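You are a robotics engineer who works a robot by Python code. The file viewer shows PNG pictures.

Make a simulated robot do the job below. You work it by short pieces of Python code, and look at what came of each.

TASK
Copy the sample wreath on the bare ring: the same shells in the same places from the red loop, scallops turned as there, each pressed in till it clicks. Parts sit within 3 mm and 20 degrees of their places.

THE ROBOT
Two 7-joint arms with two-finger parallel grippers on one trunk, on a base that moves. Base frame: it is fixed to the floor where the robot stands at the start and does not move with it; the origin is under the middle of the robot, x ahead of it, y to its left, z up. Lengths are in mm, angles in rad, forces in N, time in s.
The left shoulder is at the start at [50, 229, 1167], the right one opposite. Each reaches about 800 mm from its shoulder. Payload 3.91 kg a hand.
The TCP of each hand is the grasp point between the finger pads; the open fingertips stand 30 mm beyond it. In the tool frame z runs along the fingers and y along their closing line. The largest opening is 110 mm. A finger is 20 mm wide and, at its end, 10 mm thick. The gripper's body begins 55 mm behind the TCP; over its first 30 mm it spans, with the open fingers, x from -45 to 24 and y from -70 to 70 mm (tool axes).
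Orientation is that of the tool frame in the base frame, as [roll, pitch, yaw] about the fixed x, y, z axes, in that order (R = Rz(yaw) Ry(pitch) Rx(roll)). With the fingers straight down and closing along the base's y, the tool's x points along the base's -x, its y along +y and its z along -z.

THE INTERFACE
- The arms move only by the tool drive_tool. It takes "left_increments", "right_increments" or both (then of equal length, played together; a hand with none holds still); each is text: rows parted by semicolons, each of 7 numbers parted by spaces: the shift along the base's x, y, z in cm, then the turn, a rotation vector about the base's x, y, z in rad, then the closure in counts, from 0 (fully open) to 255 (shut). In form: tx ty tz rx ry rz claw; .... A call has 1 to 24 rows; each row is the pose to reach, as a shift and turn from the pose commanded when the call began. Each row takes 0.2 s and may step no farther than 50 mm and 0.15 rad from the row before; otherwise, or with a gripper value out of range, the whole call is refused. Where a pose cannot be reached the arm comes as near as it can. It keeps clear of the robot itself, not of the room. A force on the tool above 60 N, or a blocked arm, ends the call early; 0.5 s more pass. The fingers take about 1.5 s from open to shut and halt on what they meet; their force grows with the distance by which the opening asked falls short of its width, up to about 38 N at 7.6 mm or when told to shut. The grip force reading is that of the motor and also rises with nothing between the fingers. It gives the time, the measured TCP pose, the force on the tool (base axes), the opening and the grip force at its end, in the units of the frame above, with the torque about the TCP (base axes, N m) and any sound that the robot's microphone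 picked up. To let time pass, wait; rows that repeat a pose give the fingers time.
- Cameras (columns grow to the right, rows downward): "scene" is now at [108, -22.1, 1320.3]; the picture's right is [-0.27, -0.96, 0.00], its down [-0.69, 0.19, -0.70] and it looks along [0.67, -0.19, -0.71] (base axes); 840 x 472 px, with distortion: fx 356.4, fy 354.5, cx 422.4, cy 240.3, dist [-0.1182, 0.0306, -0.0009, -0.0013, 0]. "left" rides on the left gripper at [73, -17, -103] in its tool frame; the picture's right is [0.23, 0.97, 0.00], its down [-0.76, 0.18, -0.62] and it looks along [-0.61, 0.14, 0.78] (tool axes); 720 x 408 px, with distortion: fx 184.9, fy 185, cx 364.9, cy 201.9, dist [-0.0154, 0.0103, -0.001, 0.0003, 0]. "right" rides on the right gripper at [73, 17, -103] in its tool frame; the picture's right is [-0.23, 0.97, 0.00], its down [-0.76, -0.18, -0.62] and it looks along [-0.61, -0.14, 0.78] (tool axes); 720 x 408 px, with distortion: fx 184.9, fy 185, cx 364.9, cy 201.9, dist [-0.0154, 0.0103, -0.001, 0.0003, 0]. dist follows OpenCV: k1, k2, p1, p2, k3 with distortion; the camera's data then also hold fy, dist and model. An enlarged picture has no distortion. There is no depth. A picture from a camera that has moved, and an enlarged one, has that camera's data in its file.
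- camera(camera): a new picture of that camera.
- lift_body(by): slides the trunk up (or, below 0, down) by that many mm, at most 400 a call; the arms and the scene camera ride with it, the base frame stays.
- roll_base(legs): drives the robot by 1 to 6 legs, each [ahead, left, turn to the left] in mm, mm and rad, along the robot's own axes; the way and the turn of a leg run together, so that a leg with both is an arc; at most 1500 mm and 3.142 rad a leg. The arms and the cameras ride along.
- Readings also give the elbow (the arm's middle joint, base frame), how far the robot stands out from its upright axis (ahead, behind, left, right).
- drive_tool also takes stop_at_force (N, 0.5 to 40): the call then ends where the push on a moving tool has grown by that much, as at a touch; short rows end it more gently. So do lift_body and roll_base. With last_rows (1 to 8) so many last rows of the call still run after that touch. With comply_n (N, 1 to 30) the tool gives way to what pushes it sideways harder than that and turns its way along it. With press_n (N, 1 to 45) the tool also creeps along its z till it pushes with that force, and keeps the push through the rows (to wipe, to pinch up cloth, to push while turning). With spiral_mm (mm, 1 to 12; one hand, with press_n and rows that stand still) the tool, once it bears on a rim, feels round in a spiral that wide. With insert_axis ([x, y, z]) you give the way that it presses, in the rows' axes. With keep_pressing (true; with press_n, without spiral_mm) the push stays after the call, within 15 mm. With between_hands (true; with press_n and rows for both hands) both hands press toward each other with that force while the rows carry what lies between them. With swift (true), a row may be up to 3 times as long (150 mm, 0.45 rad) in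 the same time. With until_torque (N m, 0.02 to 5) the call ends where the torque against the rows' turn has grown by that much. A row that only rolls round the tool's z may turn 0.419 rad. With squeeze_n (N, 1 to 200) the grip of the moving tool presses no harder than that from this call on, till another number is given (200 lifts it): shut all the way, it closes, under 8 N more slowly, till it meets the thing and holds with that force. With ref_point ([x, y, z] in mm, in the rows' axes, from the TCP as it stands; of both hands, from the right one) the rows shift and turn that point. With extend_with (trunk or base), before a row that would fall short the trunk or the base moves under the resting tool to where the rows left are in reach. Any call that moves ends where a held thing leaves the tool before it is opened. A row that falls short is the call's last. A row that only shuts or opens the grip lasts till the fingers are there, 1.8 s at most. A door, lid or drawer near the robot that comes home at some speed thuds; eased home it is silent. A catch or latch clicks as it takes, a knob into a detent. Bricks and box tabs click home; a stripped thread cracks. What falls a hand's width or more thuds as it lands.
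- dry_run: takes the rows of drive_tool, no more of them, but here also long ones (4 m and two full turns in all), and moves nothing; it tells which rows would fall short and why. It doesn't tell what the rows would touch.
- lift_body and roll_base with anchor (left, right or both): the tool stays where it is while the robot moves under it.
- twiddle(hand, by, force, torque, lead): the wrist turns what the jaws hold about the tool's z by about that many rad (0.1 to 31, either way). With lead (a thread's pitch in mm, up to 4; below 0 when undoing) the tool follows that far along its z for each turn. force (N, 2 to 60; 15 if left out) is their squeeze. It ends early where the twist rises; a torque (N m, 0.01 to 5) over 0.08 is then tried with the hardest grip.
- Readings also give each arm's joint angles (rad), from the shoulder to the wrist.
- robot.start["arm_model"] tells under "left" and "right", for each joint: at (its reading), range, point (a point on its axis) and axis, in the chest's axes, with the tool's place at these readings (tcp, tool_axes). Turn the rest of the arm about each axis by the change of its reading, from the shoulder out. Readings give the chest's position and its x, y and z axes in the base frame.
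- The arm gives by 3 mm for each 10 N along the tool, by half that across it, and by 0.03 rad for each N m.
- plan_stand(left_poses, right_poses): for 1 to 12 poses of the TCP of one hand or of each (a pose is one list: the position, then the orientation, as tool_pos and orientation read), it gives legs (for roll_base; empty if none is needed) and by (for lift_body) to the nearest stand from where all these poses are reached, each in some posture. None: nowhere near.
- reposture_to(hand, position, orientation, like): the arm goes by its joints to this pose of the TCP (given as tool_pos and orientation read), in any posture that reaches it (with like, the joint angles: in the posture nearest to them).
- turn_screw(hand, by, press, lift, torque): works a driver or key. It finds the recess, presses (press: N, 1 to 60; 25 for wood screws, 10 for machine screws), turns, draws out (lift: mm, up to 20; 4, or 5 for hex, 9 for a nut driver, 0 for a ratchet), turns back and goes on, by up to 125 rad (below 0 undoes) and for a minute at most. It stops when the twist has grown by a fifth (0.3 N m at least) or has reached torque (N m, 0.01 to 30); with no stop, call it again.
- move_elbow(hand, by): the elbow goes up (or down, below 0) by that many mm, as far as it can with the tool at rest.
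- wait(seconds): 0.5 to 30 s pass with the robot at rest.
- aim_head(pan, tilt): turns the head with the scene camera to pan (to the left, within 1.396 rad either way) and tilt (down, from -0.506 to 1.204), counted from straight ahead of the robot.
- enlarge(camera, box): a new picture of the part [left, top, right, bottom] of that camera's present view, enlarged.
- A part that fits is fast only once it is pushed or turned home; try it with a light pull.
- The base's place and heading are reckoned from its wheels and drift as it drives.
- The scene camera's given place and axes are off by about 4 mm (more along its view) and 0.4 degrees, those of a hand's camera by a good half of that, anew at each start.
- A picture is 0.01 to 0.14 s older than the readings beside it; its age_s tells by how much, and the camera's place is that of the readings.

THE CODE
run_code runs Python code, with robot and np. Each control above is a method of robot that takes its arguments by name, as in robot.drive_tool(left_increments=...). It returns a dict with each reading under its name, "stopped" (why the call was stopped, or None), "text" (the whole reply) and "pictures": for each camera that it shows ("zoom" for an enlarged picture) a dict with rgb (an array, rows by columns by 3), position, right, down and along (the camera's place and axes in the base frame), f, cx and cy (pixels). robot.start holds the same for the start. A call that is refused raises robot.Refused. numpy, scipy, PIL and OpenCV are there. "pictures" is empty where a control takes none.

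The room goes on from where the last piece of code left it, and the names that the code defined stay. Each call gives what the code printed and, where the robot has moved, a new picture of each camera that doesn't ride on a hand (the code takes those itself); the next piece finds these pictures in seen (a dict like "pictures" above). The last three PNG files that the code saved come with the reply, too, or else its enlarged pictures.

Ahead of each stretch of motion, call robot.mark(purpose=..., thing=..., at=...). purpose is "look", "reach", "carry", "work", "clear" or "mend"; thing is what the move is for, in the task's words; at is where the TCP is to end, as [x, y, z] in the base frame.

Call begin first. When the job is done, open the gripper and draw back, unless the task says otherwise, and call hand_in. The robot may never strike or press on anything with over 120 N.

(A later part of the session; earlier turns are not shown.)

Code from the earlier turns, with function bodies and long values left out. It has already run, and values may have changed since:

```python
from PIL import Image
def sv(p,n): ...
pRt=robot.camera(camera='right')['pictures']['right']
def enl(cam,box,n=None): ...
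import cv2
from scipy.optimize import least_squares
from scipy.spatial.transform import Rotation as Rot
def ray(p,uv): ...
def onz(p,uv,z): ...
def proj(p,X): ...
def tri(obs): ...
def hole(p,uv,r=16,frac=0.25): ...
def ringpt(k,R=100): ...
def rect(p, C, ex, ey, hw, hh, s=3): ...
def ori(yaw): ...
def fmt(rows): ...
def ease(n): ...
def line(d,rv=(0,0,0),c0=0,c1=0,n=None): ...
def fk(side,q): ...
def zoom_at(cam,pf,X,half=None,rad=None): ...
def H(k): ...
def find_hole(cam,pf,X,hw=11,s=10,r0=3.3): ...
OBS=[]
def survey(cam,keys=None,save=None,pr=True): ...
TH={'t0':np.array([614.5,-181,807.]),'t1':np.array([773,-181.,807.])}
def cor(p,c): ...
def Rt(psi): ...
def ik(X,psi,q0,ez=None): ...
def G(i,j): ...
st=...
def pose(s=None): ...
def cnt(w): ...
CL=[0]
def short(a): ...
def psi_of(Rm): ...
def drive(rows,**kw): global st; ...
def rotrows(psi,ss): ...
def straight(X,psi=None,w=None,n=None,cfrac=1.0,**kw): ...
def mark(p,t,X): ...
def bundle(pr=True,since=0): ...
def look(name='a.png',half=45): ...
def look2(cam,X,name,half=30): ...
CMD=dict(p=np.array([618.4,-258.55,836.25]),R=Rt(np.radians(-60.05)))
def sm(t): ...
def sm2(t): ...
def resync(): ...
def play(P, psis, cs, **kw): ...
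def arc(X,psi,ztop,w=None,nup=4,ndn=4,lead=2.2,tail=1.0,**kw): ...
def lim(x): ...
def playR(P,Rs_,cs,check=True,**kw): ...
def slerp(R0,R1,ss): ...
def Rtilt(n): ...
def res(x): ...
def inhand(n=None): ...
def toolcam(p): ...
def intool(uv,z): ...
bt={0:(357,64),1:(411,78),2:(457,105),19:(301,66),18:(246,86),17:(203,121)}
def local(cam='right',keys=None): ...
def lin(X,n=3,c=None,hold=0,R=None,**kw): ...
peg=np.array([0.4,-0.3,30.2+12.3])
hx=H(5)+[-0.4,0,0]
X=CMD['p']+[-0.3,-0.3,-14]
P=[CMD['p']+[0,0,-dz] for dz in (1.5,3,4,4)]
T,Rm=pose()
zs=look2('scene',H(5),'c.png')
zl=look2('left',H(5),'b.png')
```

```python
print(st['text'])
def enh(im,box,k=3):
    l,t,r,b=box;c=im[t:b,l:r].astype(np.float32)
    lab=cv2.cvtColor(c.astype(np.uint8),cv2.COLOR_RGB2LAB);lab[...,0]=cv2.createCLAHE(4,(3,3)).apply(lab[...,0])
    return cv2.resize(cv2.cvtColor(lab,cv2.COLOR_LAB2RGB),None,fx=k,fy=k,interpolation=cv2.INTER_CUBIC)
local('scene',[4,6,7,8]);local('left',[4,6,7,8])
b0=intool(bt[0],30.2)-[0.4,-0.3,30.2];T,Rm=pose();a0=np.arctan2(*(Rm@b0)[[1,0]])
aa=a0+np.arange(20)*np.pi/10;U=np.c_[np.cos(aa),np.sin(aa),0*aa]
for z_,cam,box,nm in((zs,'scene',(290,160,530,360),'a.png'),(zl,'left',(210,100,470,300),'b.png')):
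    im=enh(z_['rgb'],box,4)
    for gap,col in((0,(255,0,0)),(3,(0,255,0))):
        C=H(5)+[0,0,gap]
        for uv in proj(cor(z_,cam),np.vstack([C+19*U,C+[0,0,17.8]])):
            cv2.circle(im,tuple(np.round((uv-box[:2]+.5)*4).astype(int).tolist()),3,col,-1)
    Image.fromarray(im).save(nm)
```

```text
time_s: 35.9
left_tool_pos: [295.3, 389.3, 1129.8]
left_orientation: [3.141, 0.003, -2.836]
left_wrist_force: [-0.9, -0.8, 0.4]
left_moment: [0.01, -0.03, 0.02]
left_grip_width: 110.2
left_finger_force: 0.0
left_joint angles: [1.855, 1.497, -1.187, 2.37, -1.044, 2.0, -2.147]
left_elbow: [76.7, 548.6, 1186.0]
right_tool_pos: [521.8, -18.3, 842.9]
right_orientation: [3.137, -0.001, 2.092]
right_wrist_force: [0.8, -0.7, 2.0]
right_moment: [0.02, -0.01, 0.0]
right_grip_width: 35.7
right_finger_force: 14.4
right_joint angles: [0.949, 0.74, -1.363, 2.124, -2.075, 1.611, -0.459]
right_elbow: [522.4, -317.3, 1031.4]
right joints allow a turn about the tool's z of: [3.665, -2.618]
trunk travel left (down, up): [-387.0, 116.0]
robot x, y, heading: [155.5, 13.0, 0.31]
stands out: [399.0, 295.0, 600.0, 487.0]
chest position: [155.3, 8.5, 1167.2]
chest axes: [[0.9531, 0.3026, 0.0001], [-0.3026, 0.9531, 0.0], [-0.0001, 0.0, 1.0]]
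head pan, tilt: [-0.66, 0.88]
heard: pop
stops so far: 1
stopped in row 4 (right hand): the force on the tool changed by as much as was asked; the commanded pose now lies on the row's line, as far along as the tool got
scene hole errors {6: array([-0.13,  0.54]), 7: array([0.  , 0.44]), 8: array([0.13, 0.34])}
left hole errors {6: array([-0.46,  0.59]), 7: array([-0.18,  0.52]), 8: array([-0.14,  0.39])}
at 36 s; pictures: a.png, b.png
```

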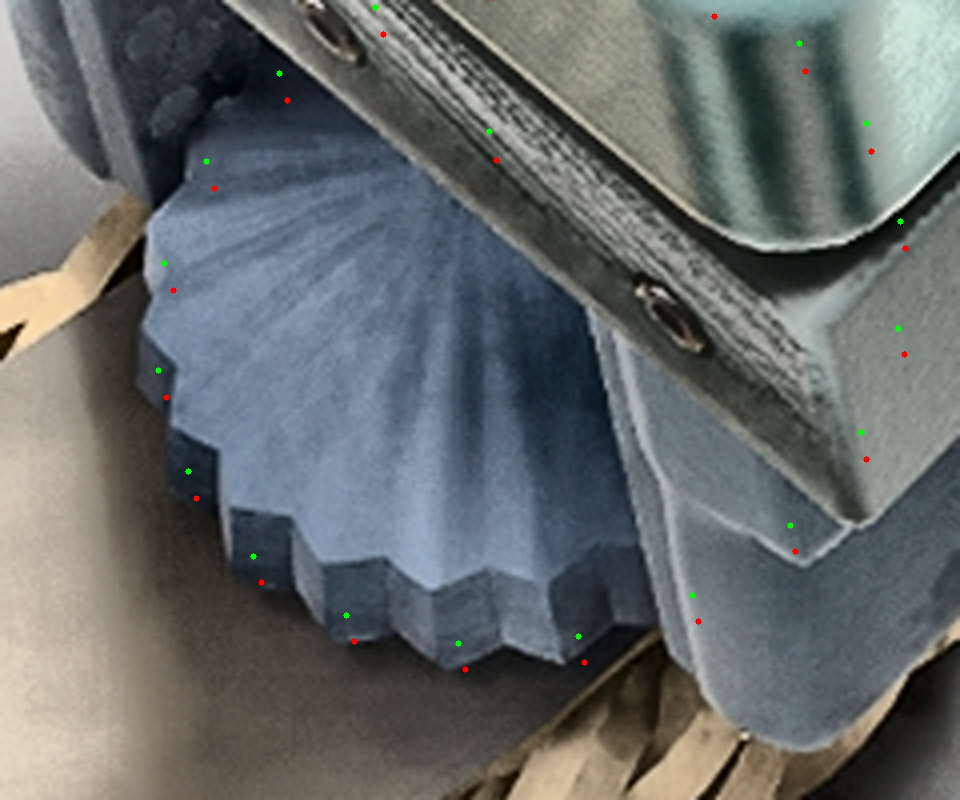

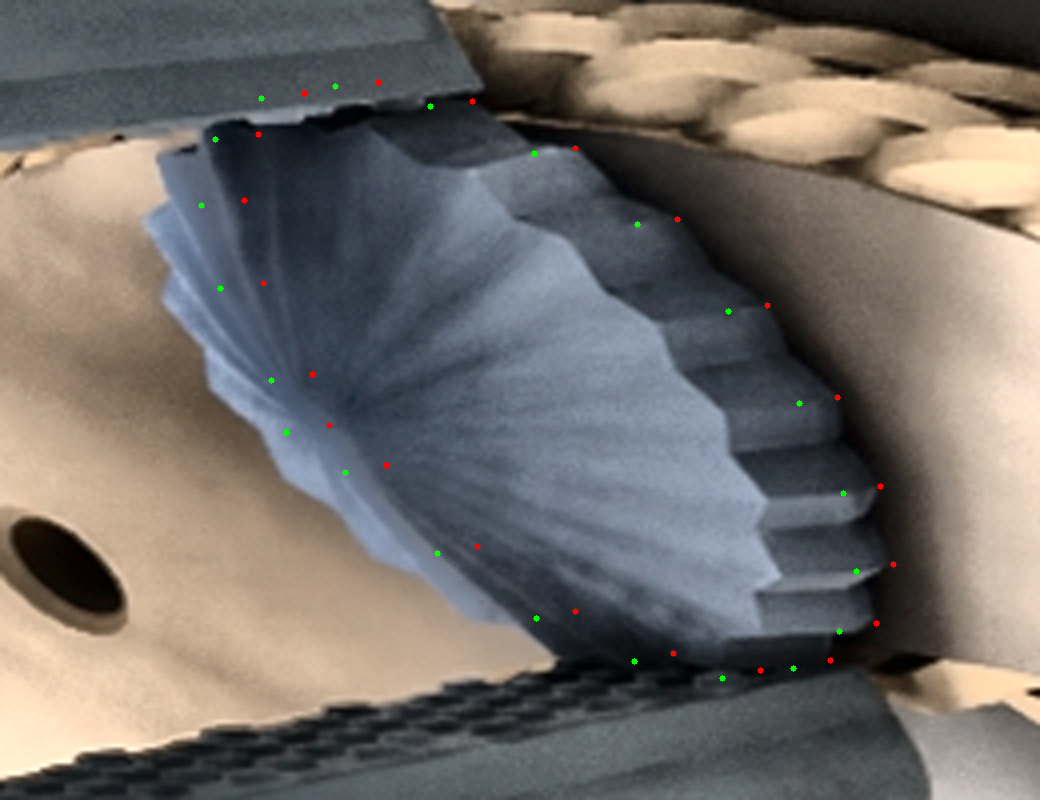

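```python
a=robot.camera(camera='right');print(a['text'],list(a))
def camtool(p,s):
    T,Rm=pose(s);M=np.array([p['right'],p['down'],p['along']]).T
    return Rm.T@(p['position']-T),Rm.T@M
print(camtool(pRt,robot.start)[0],camtool(a['pictures']['right'],st)[0])
T,Rm=pose()
for z_,cam,box,nm in((zs,'scene',(260,120,580,370),'a.png'),(zl,'left',(190,70,490,330),'b.png')):
    im=enh(z_['rgb'],box,3)
    for sg in(-1,1):
        pts=[T+Rm@np.array([x,sg*18.2,zz]) for x,zz in((-10,0),(-10,30),(10,30),(10,0))]
        cv2.polylines(im,[np.round((proj(cor(z_,cam),pts)-box[:2]+.5)*3).astype(np.int32)],False,(255,0,0),1)
    Image.fromarray(im).save(nm)
```

```text
taken ['stopped', 'text', 'taken', 'pictures']
[  72.92   16.82 -102.5 ] [  73.76   15.78 -102.15]
at 36 s; pictures: a.png, b.png
```

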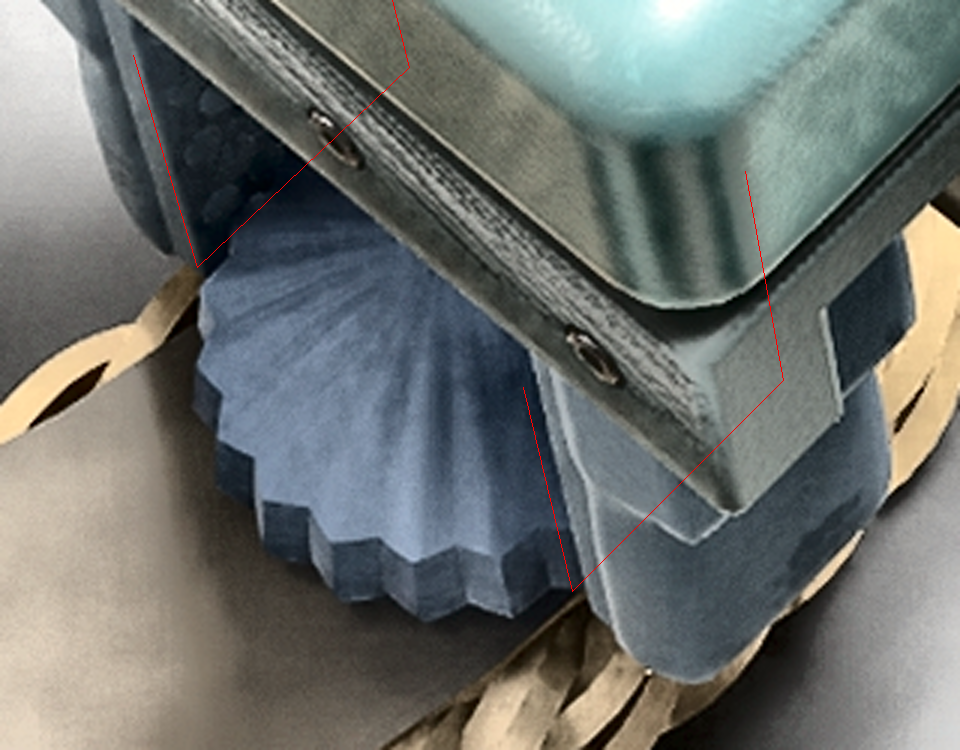

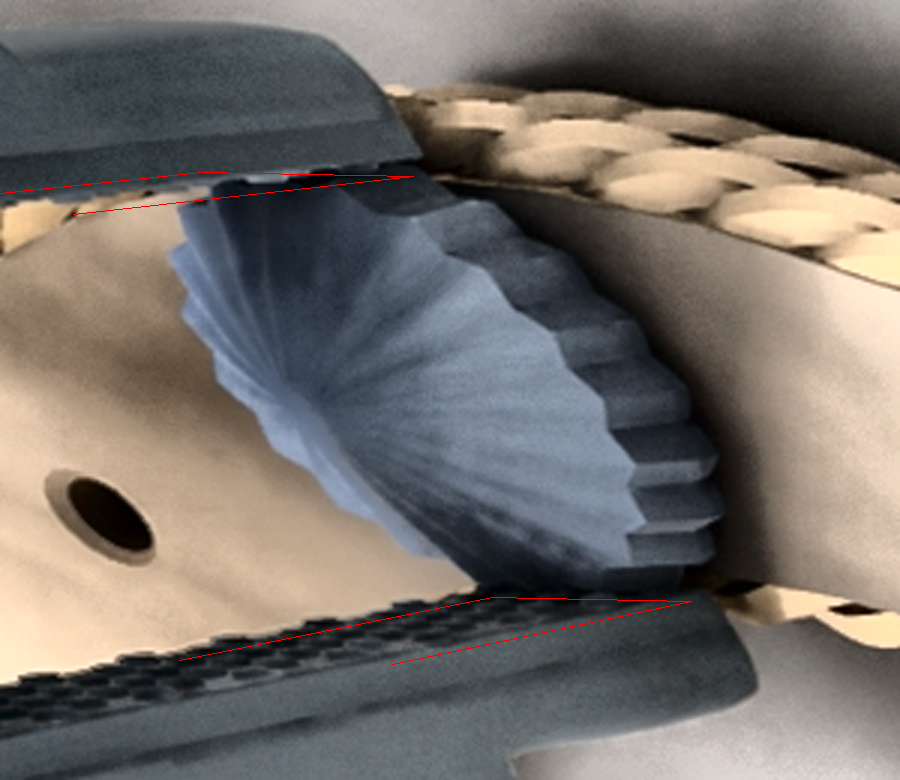

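```python
CMD['R']=Rt(np.radians(-60))
P=[CMD['p']+[0,0,-dz] for dz in (1,2,2.5,2.5)]
playR(P,[CMD['R']]*len(P),[255]*len(P),check=False)
E=local(keys=[4,6,7,10])
zl2=look2('left',H(5),None)
Image.fromarray(np.hstack([enh(z_['rgb'],(210,100,470,300),3) for z_ in (zl,zl2)])).save('b.png')
inhand('a.png');
```

```text
t 36.8 pos [522.0, -18.3, 842.2] ori [-3.141, 0.0, 2.09] F [-1.1, -2.9, 7.7] M [-0.11, 0.11, -0.02] w 35.7 gf 14.4 q [0.949, 0.737, -1.365, 2.117, -2.073, 1.611, -0.461] el 1030.9
   >> right joints allow a turn about the tool's z of: [3.665, -2.618]
   meas-cmd [0.2 0.  1.8] [-0.3   0.51 -4.4 ]
right hole errors {4: array([-0.98,  0.24]), 6: array([-0.37, -0.24])}
at 37 s; pictures: scene, b.png, a.png
```

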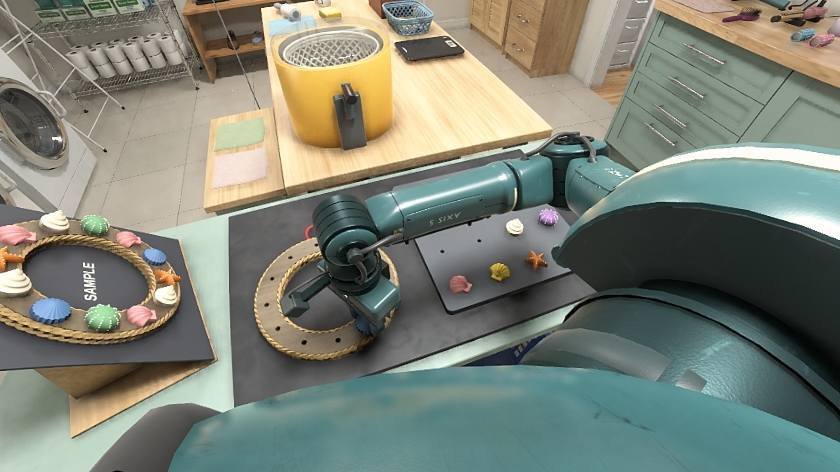

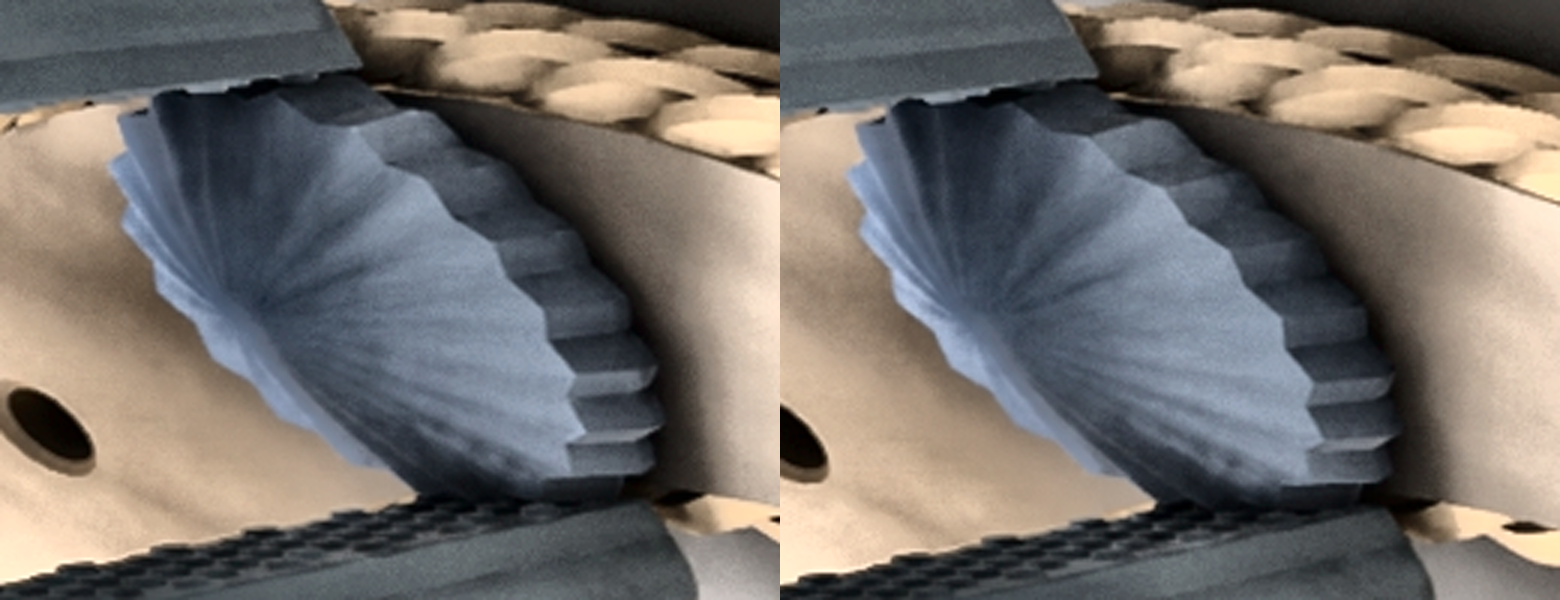

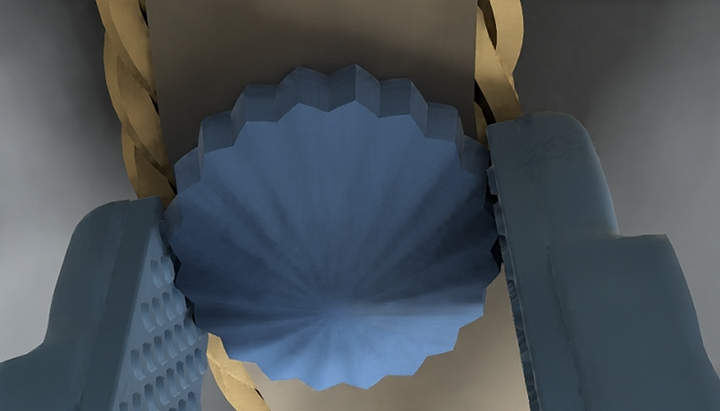

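```python
local('left',[6,7,8,0,11]);local('scene',[6,7,8])
p_=CMD['p'].copy()
P=[p_+[0,0,dz] for dz in (1.5,3,4.2,4.2,4.2)]
playR(P,[CMD['R']]*len(P),[255]*len(P),check=False)
local('left',[6,7,8,0,11]);local('scene',[6,7,8]);local(keys=[4,6])
zl3=look2('left',H(5),None)
Image.fromarray(np.hstack([enh(z_['rgb'],(190,100,450,300),3) for z_ in (zl2,zl3)])).save('b.png')
inhand('a.png');
```

```text
left hole errors {6: array([ 2.21, -2.19]), 7: array([ 2.53, -1.93]), 8: array([ 2.79, -1.84])}
scene hole errors {6: array([-0.26,  0.52]), 7: array([-0.12,  0.4 ]), 8: array([0.01, 0.3 ])}
t 37.9 pos [520.1, -18.0, 843.3] ori [3.139, 0.0, 2.092] F [-0.2, 0.3, 0.0] M [-0.02, -0.07, -0.01] w 35.7 gf 14.8 q [0.951, 0.74, -1.363, 2.126, -2.073, 1.611, -0.459] el 1028.2
   >> right_mean force: [-0.05, 0.25, 0.09]
   >> right joints allow a turn about the tool's z of: [3.665, -2.618]
   meas-cmd [-1.7  0.3 -1.3] [ 1.29 -2.25 -2.4 ]
left hole errors {6: array([ 0.87, -2.33]), 7: array([ 1.22, -2.08]), 8: array([ 1.43, -2.01])}
scene hole errors {6: array([-0.28,  0.46]), 7: array([-0.16,  0.36]), 8: array([-0.02,  0.25])}
right hole errors {4: array([-0.25,  0.19]), 6: array([ 0.42, -0.51])}
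at 38 s; pictures: scene, b.png, a.png
```

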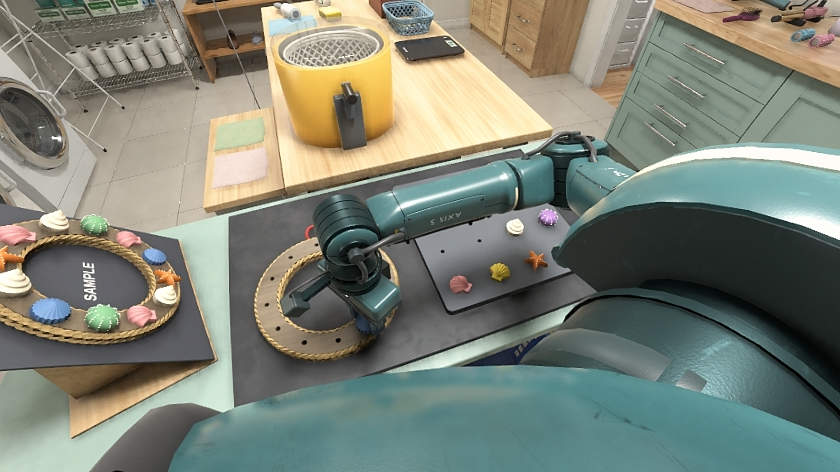

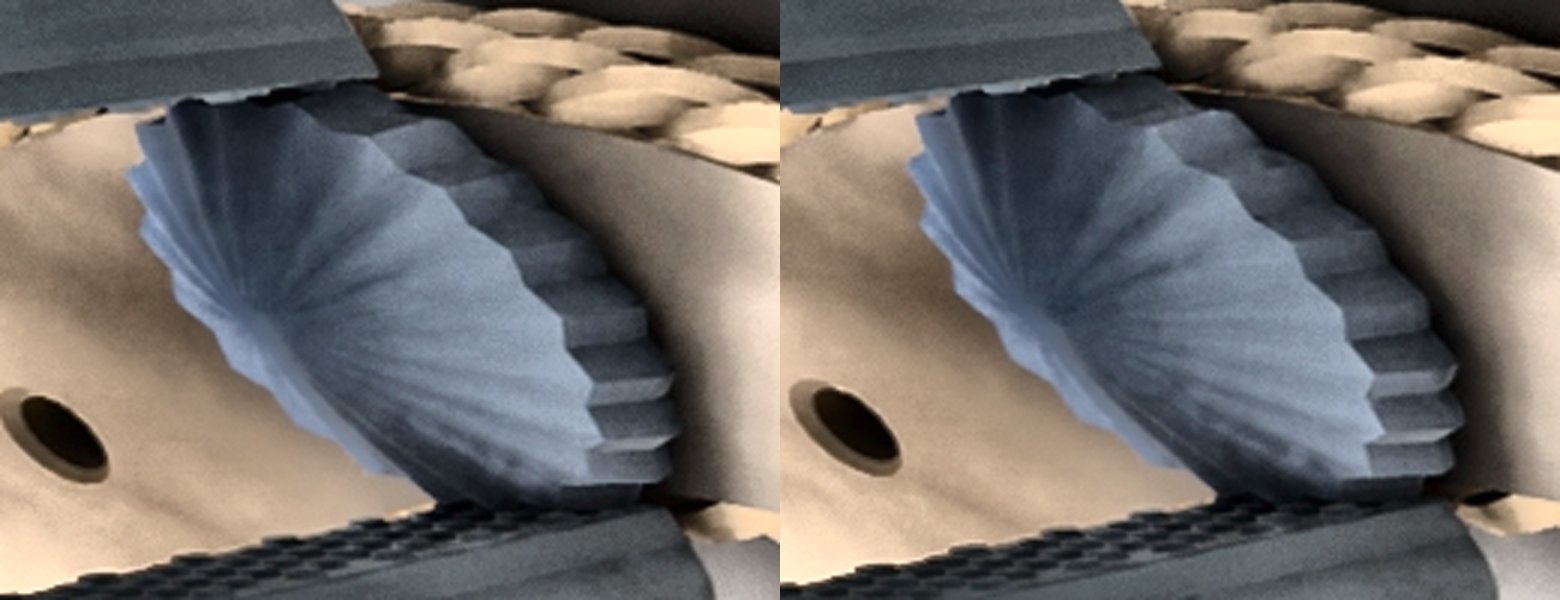

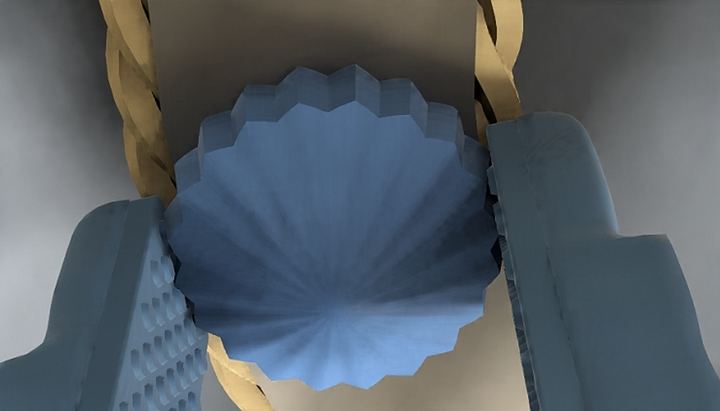

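```python
xy=CMD['p'][:2]+[0,-0.3]
P=[np.r_[xy,z_] for z_ in (847,849.5,850,848,845.5,843.5,842,841,840.3,840.3)]
playR(P,[CMD['R']]*len(P),[255]*len(P),check=False)
local('scene',[6,7,8]);local(keys=[4,6])
inhand('a.png');
```

```text
t 40.0 pos [520.8, -18.2, 841.6] ori [3.141, -0.001, 2.093] F [-0.5, -0.9, 5.5] M [-0.04, 0.07, 0.01] w 35.7 gf 14.7 q [0.949, 0.74, -1.363, 2.121, -2.072, 1.609, -0.463] el 1028.2
   >> right joints allow a turn about the tool's z of: [3.665, -2.618]
   meas-cmd [-1.   0.4  1.3] [ 1.16 -0.01 -1.4 ]
scene hole errors {6: array([-0.18,  0.33]), 7: array([-0.07,  0.22]), 8: array([0.05, 0.14])}
right hole errors {4: array([0.8 , 0.72]), 6: array([1.56, 0.1 ])}
at 40 s; pictures: scene, a.png
```

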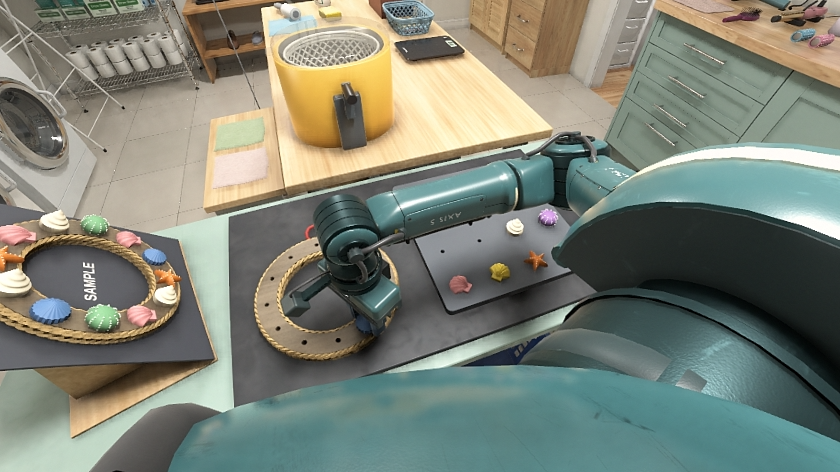

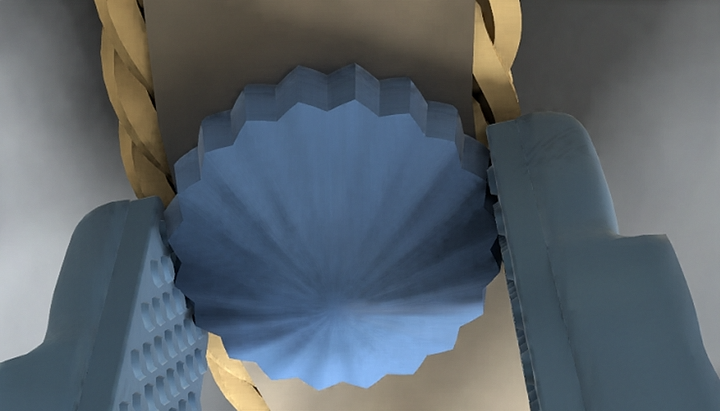

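```python
P=[np.r_[xy,z_] for z_ in (839.6,839.0,839.0)]
playR(P,[CMD['R']]*len(P),[255]*len(P),check=False)
inhand('a.png');
```

```text
t 40.7 pos [520.8, -18.2, 841.5] ori [3.139, -0.001, 2.093] F [-1.6, -2.0, 10.1] M [-0.05, 0.09, 0.0] w 35.6 gf 14.9 q [0.949, 0.74, -1.363, 2.119, -2.073, 1.609, -0.464] el 1028.2
   >> right joints allow a turn about the tool's z of: [3.665, -2.618]
   meas-cmd [-1.   0.4  2.5] [ 2.16 -1.75 -1.4 ]
at 41 s; pictures: scene, a.png
```

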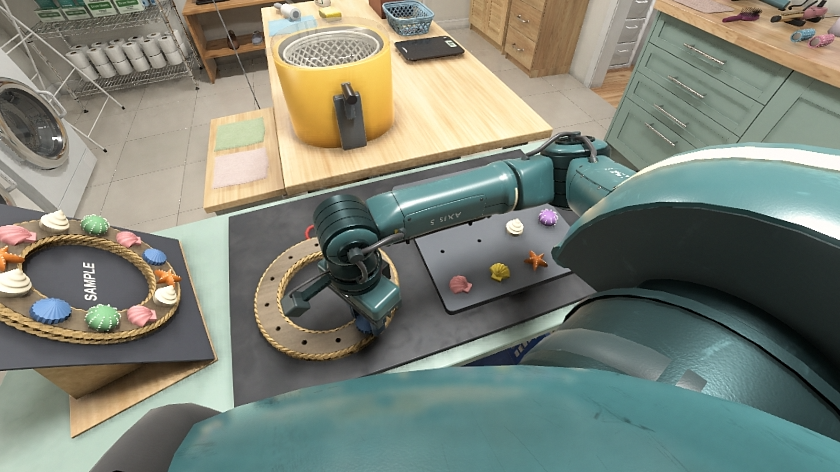

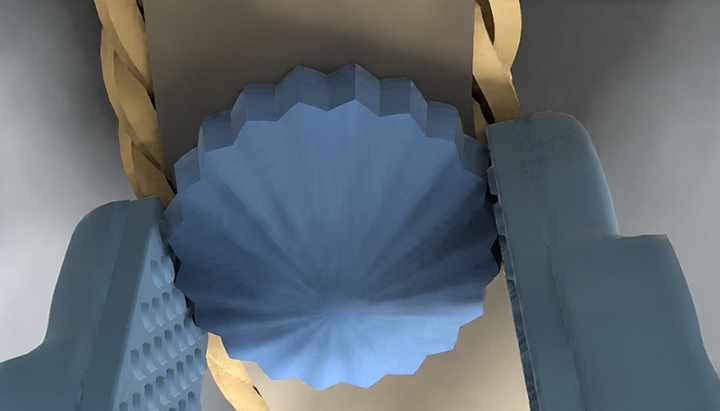

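```python
mark('mend','blue shell',np.r_[xy,841])
P=[np.r_[xy,z_] for z_ in (842,846,851,856,859,860)]
playR(P,[CMD['R']]*len(P),[255]*len(P),check=False)
peg=np.array([-0.5,-0.5,43])
def tcp_from_cam(p):
    M=np.array([p['right'],p['down'],p['along']]).T
    Rm=Rot.from_matrix(M@np.linalg.inv(CT[1])).as_matrix();return p['position']-Rm@CT[0],Rm
CT=(np.array([73,17,-103.]),camtool(pRt,robot.start)[1])
local('scene',[6,7,8]);E=local(keys=[4,6])
h=inhand('a.png');Tc,Rc=tcp_from_cam(h)
print('peg-hole by camera',(Tc+Rc@peg-H(5))[:2]-np.mean(list(E.values()),0))
```

```text
t 42.1 pos [521.3, -18.6, 858.2] ori [3.138, 0.0, 2.094] F [1.1, 0.2, 0.4] M [0.02, -0.02, 0.01] w 35.3 gf 14.8 q [0.976, 0.744, -1.34, 2.15, -2.035, 1.644, -0.449] el 1035.9
   >> right joints allow a turn about the tool's z of: [3.665, -2.618]
   meas-cmd [-0.5  0.  -1.8] [ 1.8  -3.11 -0.4 ]
scene hole errors {6: array([-0.19,  0.38]), 7: array([-0.07,  0.29]), 8: array([0.04, 0.2 ])}
right hole errors {4: array([-0.15,  0.74]), 6: array([0.17, 0.48])}
peg-hole by camera [-0.13 -2.57]
at 42 s; pictures: scene, a.png
```

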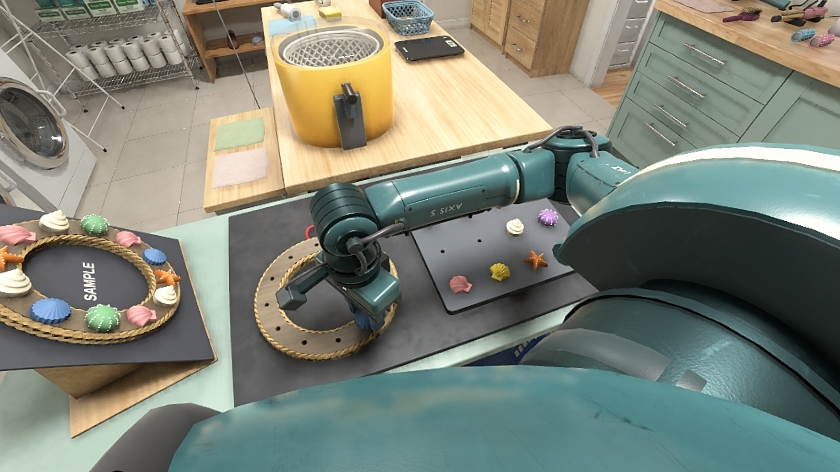

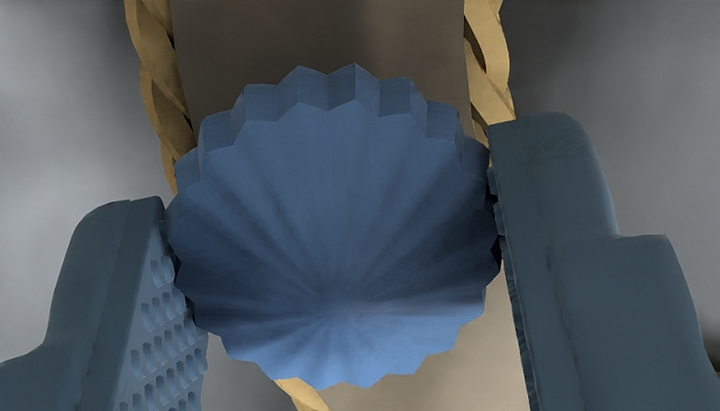

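```python
for v in sorted({o['view'] for o in OBS if o['cam']=='right'}):
    oo={o['k']:o for o in OBS if o['view']==v}
    if 4 in oo and 6 in oo:
        Tc,Rc=tcp_from_cam(oo[4]['p'])
        f=least_squares(lambda d:np.concatenate([(onz(cor(oo[k]['p'],'right'),oo[k]['uv'],H(k)[2]-1+d[2])-H(k)-d)[:2] for k in (4,6)]),np.zeros(3))
        print(v,Tc,f.x,'hole5 in tool',Rc.T@(H(5)+f.x-Tc),'world',H(5)+f.x-Tc)
```

```text
1 [ 609.73 -151.18 1089.81] [-0.04 -0.22  0.93] hole5 in tool [ 45.38 154.15 279.11] world [ -88.92  133.14 -279.45]
8 [519.92 -17.45 863.27] [-0.46  0.02 -0.1 ] hole5 in tool [-0.41  0.25 53.93] world [  0.46  -0.35 -53.93]
9 [519.92 -17.45 863.27] [-0.48  0.03 -0.04] hole5 in tool [-0.4   0.23 53.88] world [  0.44  -0.35 -53.88]
10 [521.45 -18.27 854.62] [ 0.85 -0.62 -0.18] hole5 in tool [-0.2   0.12 45.36] world [  0.25  -0.17 -45.36]
11 [519.78 -18.67 841.86] [-0.67  0.28 -0.76] hole5 in tool [ 0.82  0.86 33.18] world [  0.4    1.13 -33.18]
12 [519.94 -18.6  842.21] [-0.59  0.26 -0.74] hole5 in tool [ 0.76  0.75 33.5 ] world [  0.32   1.04 -33.5 ]
15 [520.37 -19.3  841.39] [-0.44 -0.46 -0.98] hole5 in tool [ 0.92  0.67 32.92] world [  0.03   1.02 -32.93]
20 [521.01 -19.74 842.  ] [ 0.4  -0.77 -1.29] hole5 in tool [ 0.92  0.77 33.84] world [  0.24   1.15 -33.84]
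22 [522.62 -19.48 840.89] [ 1.48 -0.18 -1.24] hole5 in tool [ 1.54  0.55 32.69] world [ -0.29   1.48 -32.7 ]
24 [520.9  -19.04 858.9 ] [ 0.14  0.36 -0.59] hole5 in tool [ 1.4   0.88 50.04] world [  0.08   1.59 -50.04]
at 42 s; pictures: none, as the robot has not moved
```

```python
CMD['p'][0]-=1.2
xy=CMD['p'][:2]+[0.3,0.3]
mark('work','blue shell',np.r_[xy,842])
P=[np.r_[xy,z_] for z_ in (857.5,854.5,852,849.5,847,845,843,841.7,840.8)]
playR(P,[CMD['R']]*len(P),[255]*len(P),check=False,stop_at_force=7)
inhand('a.png');
```

```text
t 44.7 pos [521.2, -19.5, 842.7] ori [3.139, 0.0, 2.092] F [-0.5, 0.6, -0.1] M [0.0, -0.01, 0.01] w 35.3 gf 14.5 q [0.949, 0.742, -1.363, 2.122, -2.075, 1.609, -0.463] el 1027.1
   >> right joints allow a turn about the tool's z of: [3.665, -2.618]
   >> stopped in row 9 (right hand): the force on the tool changed by as much as was asked; the commanded pose now lies on the row's line, as far along as the tool got
   meas-cmd [0. 0. 0.] [0. 0. 0.]
at 45 s; pictures: scene, a.png
```

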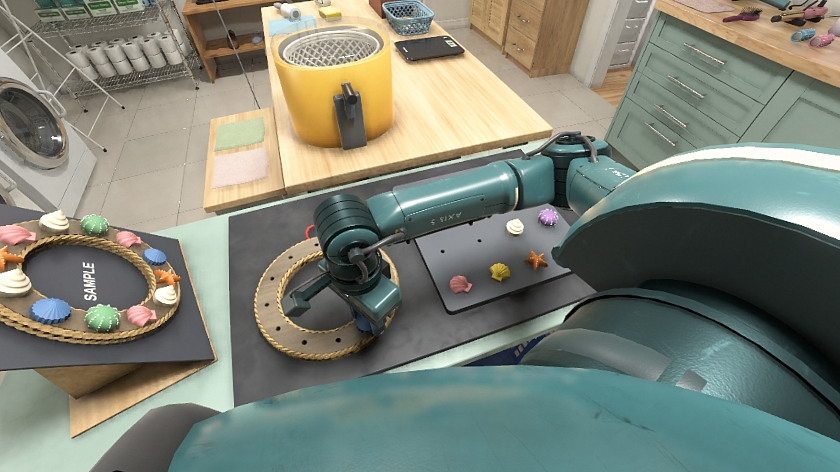

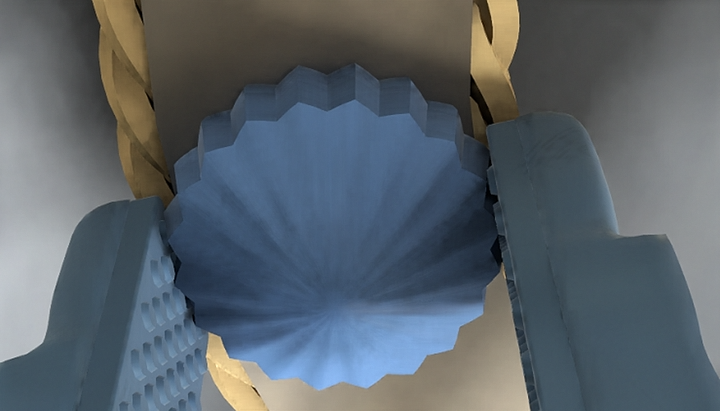

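```python
CMD['p'][:2]=xy;CMD['R']=Rt(np.radians(-60))
P=[np.r_[xy,z_] for z_ in (844,845,845,845)]
playR(P,[CMD['R']]*len(P),[255]*len(P),check=False)
def hole_in_tool(k,keys,pr=True):
    oo=survey('right',keys=keys,pr=False)
    if not oo: return None
    p=list(oo.values())[0]['p'];Tc,Rc=tcp_from_cam(p)
    W=lambda k:TH[k] if k in TH else H(k)-[0,0,1]
    f=least_squares(lambda d:np.r_[np.concatenate([(onz(cor(o['p'],'right'),o['uv'],W(j)[2]+d[2])-W(j)-d)[:2] for j,o in oo.items()]),0.15*d[2]],np.zeros(3))
    X=H(k) if np.isscalar(k) else k
    if pr: print('seen',list(oo),'shift',f.x,'hole in tool',Rc.T@(X+f.x-Tc))
    return Rc.T@(X+f.x-Tc)
hole_in_tool(5,[4,6]);inhand('a.png');
```

```text
t 45.5 pos [522.3, -19.6, 845.1] ori [3.139, 0.0, 2.092] F [0.7, 0.1, -0.3] M [-0.01, 0.03, -0.02] w 35.3 gf 14.3 q [0.951, 0.742, -1.36, 2.126, -2.07, 1.614, -0.461] el 1030.4
   >> right_mean force: [-0.07, -0.15, 0.07]
   >> right joints allow a turn about the tool's z of: [3.665, -2.618]
   meas-cmd [ 1.4 -1.3  0.1] [ 1.29 -2.25 -2.4 ]
seen [4, 6] shift [ 0.28  0.16 -0.91] hole in tool [ 1.52  0.68 35.32]
at 46 s; pictures: scene, a.png
```

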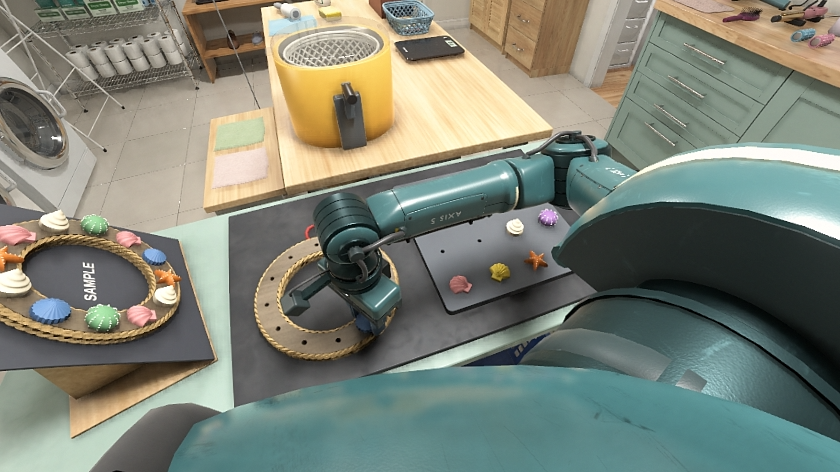

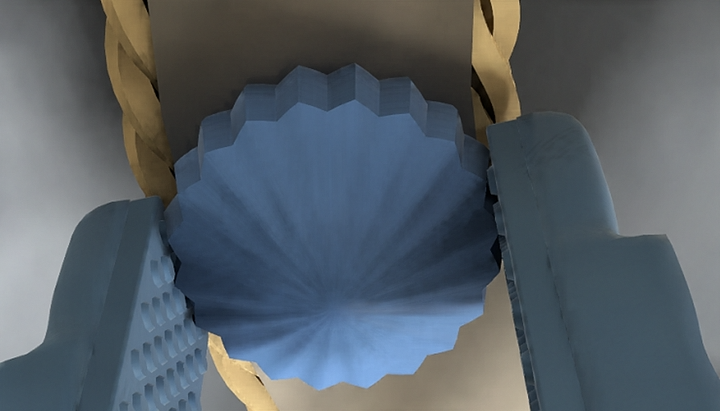

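```python
mark('mend','blue shell',np.r_[xy,842])
P=[np.r_[xy,z_] for z_ in (849,856,868,883,894,896,888,875,864,858,856)]
playR(P,[CMD['R']]*len(P),[255]*len(P),check=False)
e=hole_in_tool(5,[4,6]);inhand('a.png')
d=CMD['R']@np.r_[e[:2]-[1.5,0.6],0];print(d)
if np.linalg.norm(d)<2.5:
    xy=xy+0.7*d[:2]
    mark('work','blue shell',np.r_[xy,842])
    zseat=CMD['p'][2]-(e[2]-32.7);print(zseat)
    P=[np.r_[xy,z_] for z_ in np.r_[np.linspace(854.5,zseat+1,6),zseat-0.3,zseat-1.2]]
    playR(P,[CMD['R']]*len(P),[255]*len(P),check=False,stop_at_force=10)
    hole_in_tool(5,[4,6]);inhand('b.png');
```

```text
t 48.0 pos [521.9, -18.4, 854.4] ori [3.138, -0.001, 2.091] F [-0.1, -0.8, -0.3] M [-0.01, -0.01, -0.03] w 35.3 gf 14.8 q [0.967, 0.744, -1.346, 2.14, -2.047, 1.634, -0.454] el 1033.3
   >> right joints allow a turn about the tool's z of: [3.665, -2.618]
   meas-cmd [ 1.  -0.1 -1.6] [ 2.66 -2.62 -3.4 ]
seen [4, 6] shift [-1.62 -0.1  -1.33] hole in tool [ 1.39  0.46 44.99]
[-0.07 -0.16 -0.  ]
843.7112125877973
t 49.8 pos [520.6, -19.3, 841.5] ori [3.138, -0.001, 2.091] F [-0.5, -1.5, 1.3] M [0.0, 0.04, 0.02] w 35.3 gf 14.6 q [0.948, 0.74, -1.361, 2.124, -2.075, 1.611, -0.461] el 1030.4
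   >> right joints allow a turn about the tool's z of: [3.665, -2.618]
   meas-cmd [-0.25 -0.89 -1.01] [ 2.66 -2.62 -3.4 ]
seen [4, 6] shift [ 0.87 -0.   -1.11] hole in tool [ 1.06  0.72 33.34]
at 50 s; pictures: scene, a.png, b.png
```

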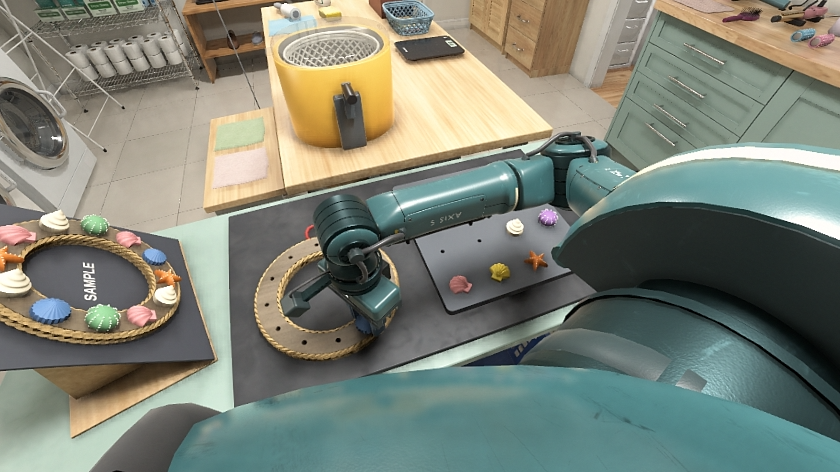

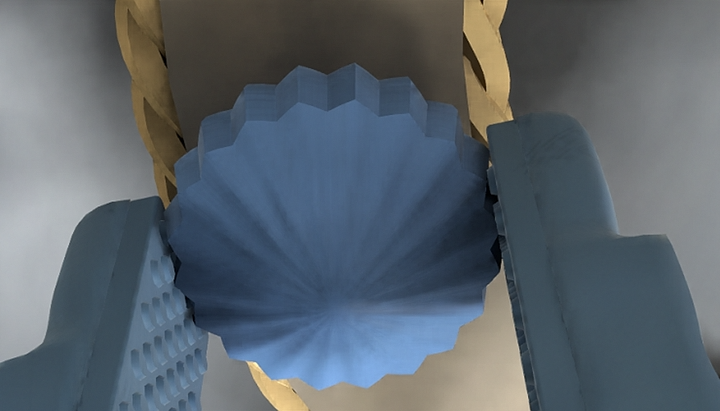

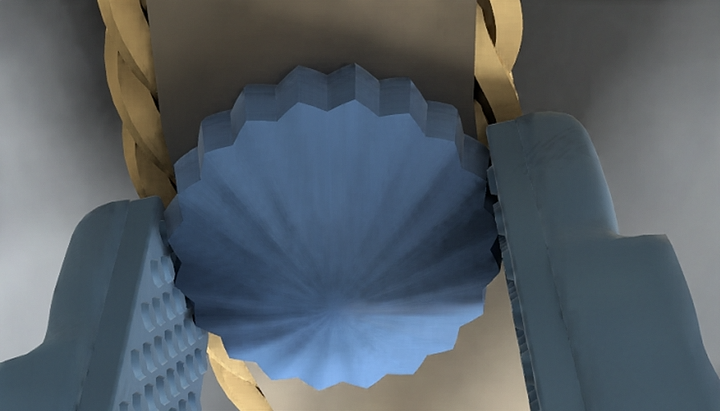

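```python
def heard(): return [l for l in st['text'].split('\n') if l.startswith('heard')]
for it in range(3):
    playR([CMD['p']+[0,-0.1,-1.0]],[CMD['R']],[255],check=False)
    hole_in_tool(5,[4,6])
    if heard() or st['right_wrist_force'][2]>9: break
inhand('a.png');
```

```text
t 50.2 pos [521.6, -18.5, 841.2] ori [-3.139, 0.0, 2.092] F [0.2, 0.3, 4.0] M [-0.04, 0.08, 0.02] w 35.3 gf 14.5 q [0.948, 0.74, -1.361, 2.119, -2.073, 1.609, -0.464] el 1029.1
   >> right joints allow a turn about the tool's z of: [3.665, -2.618]
   meas-cmd [ 0.75  0.01 -0.31] [-1.29  2.25 -2.4 ]
seen [4, 6] shift [ 0.05 -0.07 -0.94] hole in tool [ 1.3   0.71 32.72]
t 50.6 pos [522.1, -18.5, 841.1] ori [-3.141, 0.0, 2.092] F [-3.0, -0.7, 7.6] M [-0.11, 0.05, -0.07] w 35.3 gf 15.0 q [0.948, 0.74, -1.361, 2.117, -2.072, 1.609, -0.466] el 1029.1
   >> right joints allow a turn about the tool's z of: [3.665, -2.618]
   meas-cmd [1.25 0.11 0.59] [-0.3   0.51 -2.4 ]
seen [4, 6] shift [ 1.08  0.05 -2.02] hole in tool [ 1.57  0.41 32.73]
t 51.1 pos [522.0, -18.5, 841.1] ori [3.141, 0.0, 2.092] F [-1.2, -0.7, 10.5] M [-0.08, 0.16, 0.03] w 35.3 gf 14.6 q [0.948, 0.74, -1.361, 2.119, -2.073, 1.609, -0.464] el 1029.1
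   >> right joints allow a turn about the tool's z of: [3.665, -2.618]
   meas-cmd [1.15 0.21 1.59] [ 0.3  -0.51 -2.4 ]
seen [4, 6] shift [ 1.02  0.06 -2.04] hole in tool [ 1.61  0.37 32.68]
at 51 s; pictures: scene, a.png
```

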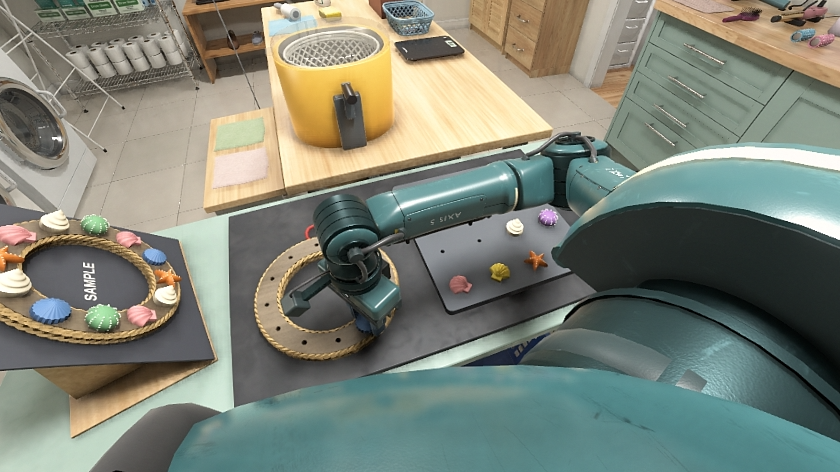

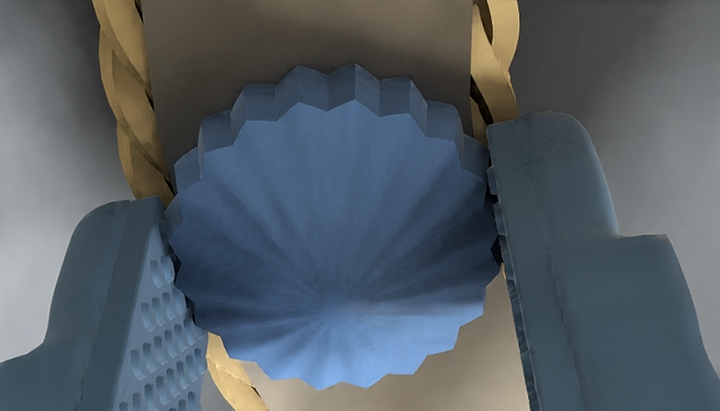

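```python
for it in range(5):
    playR([CMD['p']+[-0.15,-0.15,-1.0]],[CMD['R']],[255],check=False)
    hole_in_tool(5,[4,6])
    if heard() or st['right_wrist_force'][2]>24: break
inhand('a.png');
```

```text
t 51.6 pos [522.0, -18.5, 841.1] ori [3.141, 0.0, 2.092] F [0.0, -2.7, 13.3] M [-0.09, 0.15, 0.01] w 35.3 gf 14.9 q [0.948, 0.74, -1.361, 2.117, -2.073, 1.609, -0.466] el 1029.1
   >> right joints allow a turn about the tool's z of: [3.84, -2.618]
   meas-cmd [1.3  0.36 2.59] [ 0.3  -0.51 -2.4 ]
seen [4, 6] shift [ 0.95  0.18 -2.03] hole in tool [ 1.63  0.36 32.68]
t 51.9 pos [522.0, -18.5, 841.1] ori [3.141, 0.0, 2.092] F [0.0, -2.2, 13.2] M [-0.11, 0.14, -0.01] w 35.3 gf 14.8 q [0.948, 0.74, -1.361, 2.117, -2.073, 1.609, -0.466] el 1029.1
   >> right joints allow a turn about the tool's z of: [3.84, -2.618]
   meas-cmd [1.45 0.51 3.59] [ 0.3  -0.51 -2.4 ]
seen [4, 6] shift [ 0.97  0.17 -2.01] hole in tool [ 1.63  0.37 32.67]
t 52.2 pos [522.0, -18.5, 841.1] ori [3.141, 0.0, 2.092] F [-1.4, -2.6, 14.9] M [-0.12, 0.15, 0.01] w 35.3 gf 14.8 q [0.948, 0.74, -1.361, 2.117, -2.073, 1.609, -0.466] el 1029.1
   >> right joints allow a turn about the tool's z of: [3.84, -2.618]
   meas-cmd [1.6  0.66 4.59] [ 0.3  -0.51 -2.4 ]
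seen [4, 6] shift [ 0.97  0.17 -2.01] hole in tool [ 1.63  0.36 32.67]
t 52.5 pos [522.0, -18.5, 841.0] ori [3.141, 0.0, 2.092] F [-1.6, -2.8, 17.1] M [-0.16, 0.13, -0.07] w 35.3 gf 14.3 q [0.948, 0.74, -1.361, 2.117, -2.073, 1.609, -0.466] el 1029.1
   >> right joints allow a turn about the tool's z of: [3.84, -2.618]
   meas-cmd [1.75 0.81 5.49] [ 0.3  -0.51 -2.4 ]
seen [4, 6] shift [ 0.05 -0.26 -1.  ] hole in tool [ 1.61  0.36 32.61]
t 53.0 pos [522.0, -18.5, 841.0] ori [3.141, 0.0, 2.092] F [-0.4, -1.6, 21.9] M [-0.2, 0.22, -0.01] w 35.3 gf 14.4 q [0.946, 0.74, -1.361, 2.117, -2.073, 1.609, -0.466] el 1028.8
   >> right joints allow a turn about the tool's z of: [3.84, -2.618]
   meas-cmd [1.9  0.96 6.49] [ 0.3  -0.51 -2.4 ]
seen [4, 6] shift [-0.01 -0.17 -0.94] hole in tool [ 1.61  0.37 32.61]
at 53 s; pictures: scene, a.png
```

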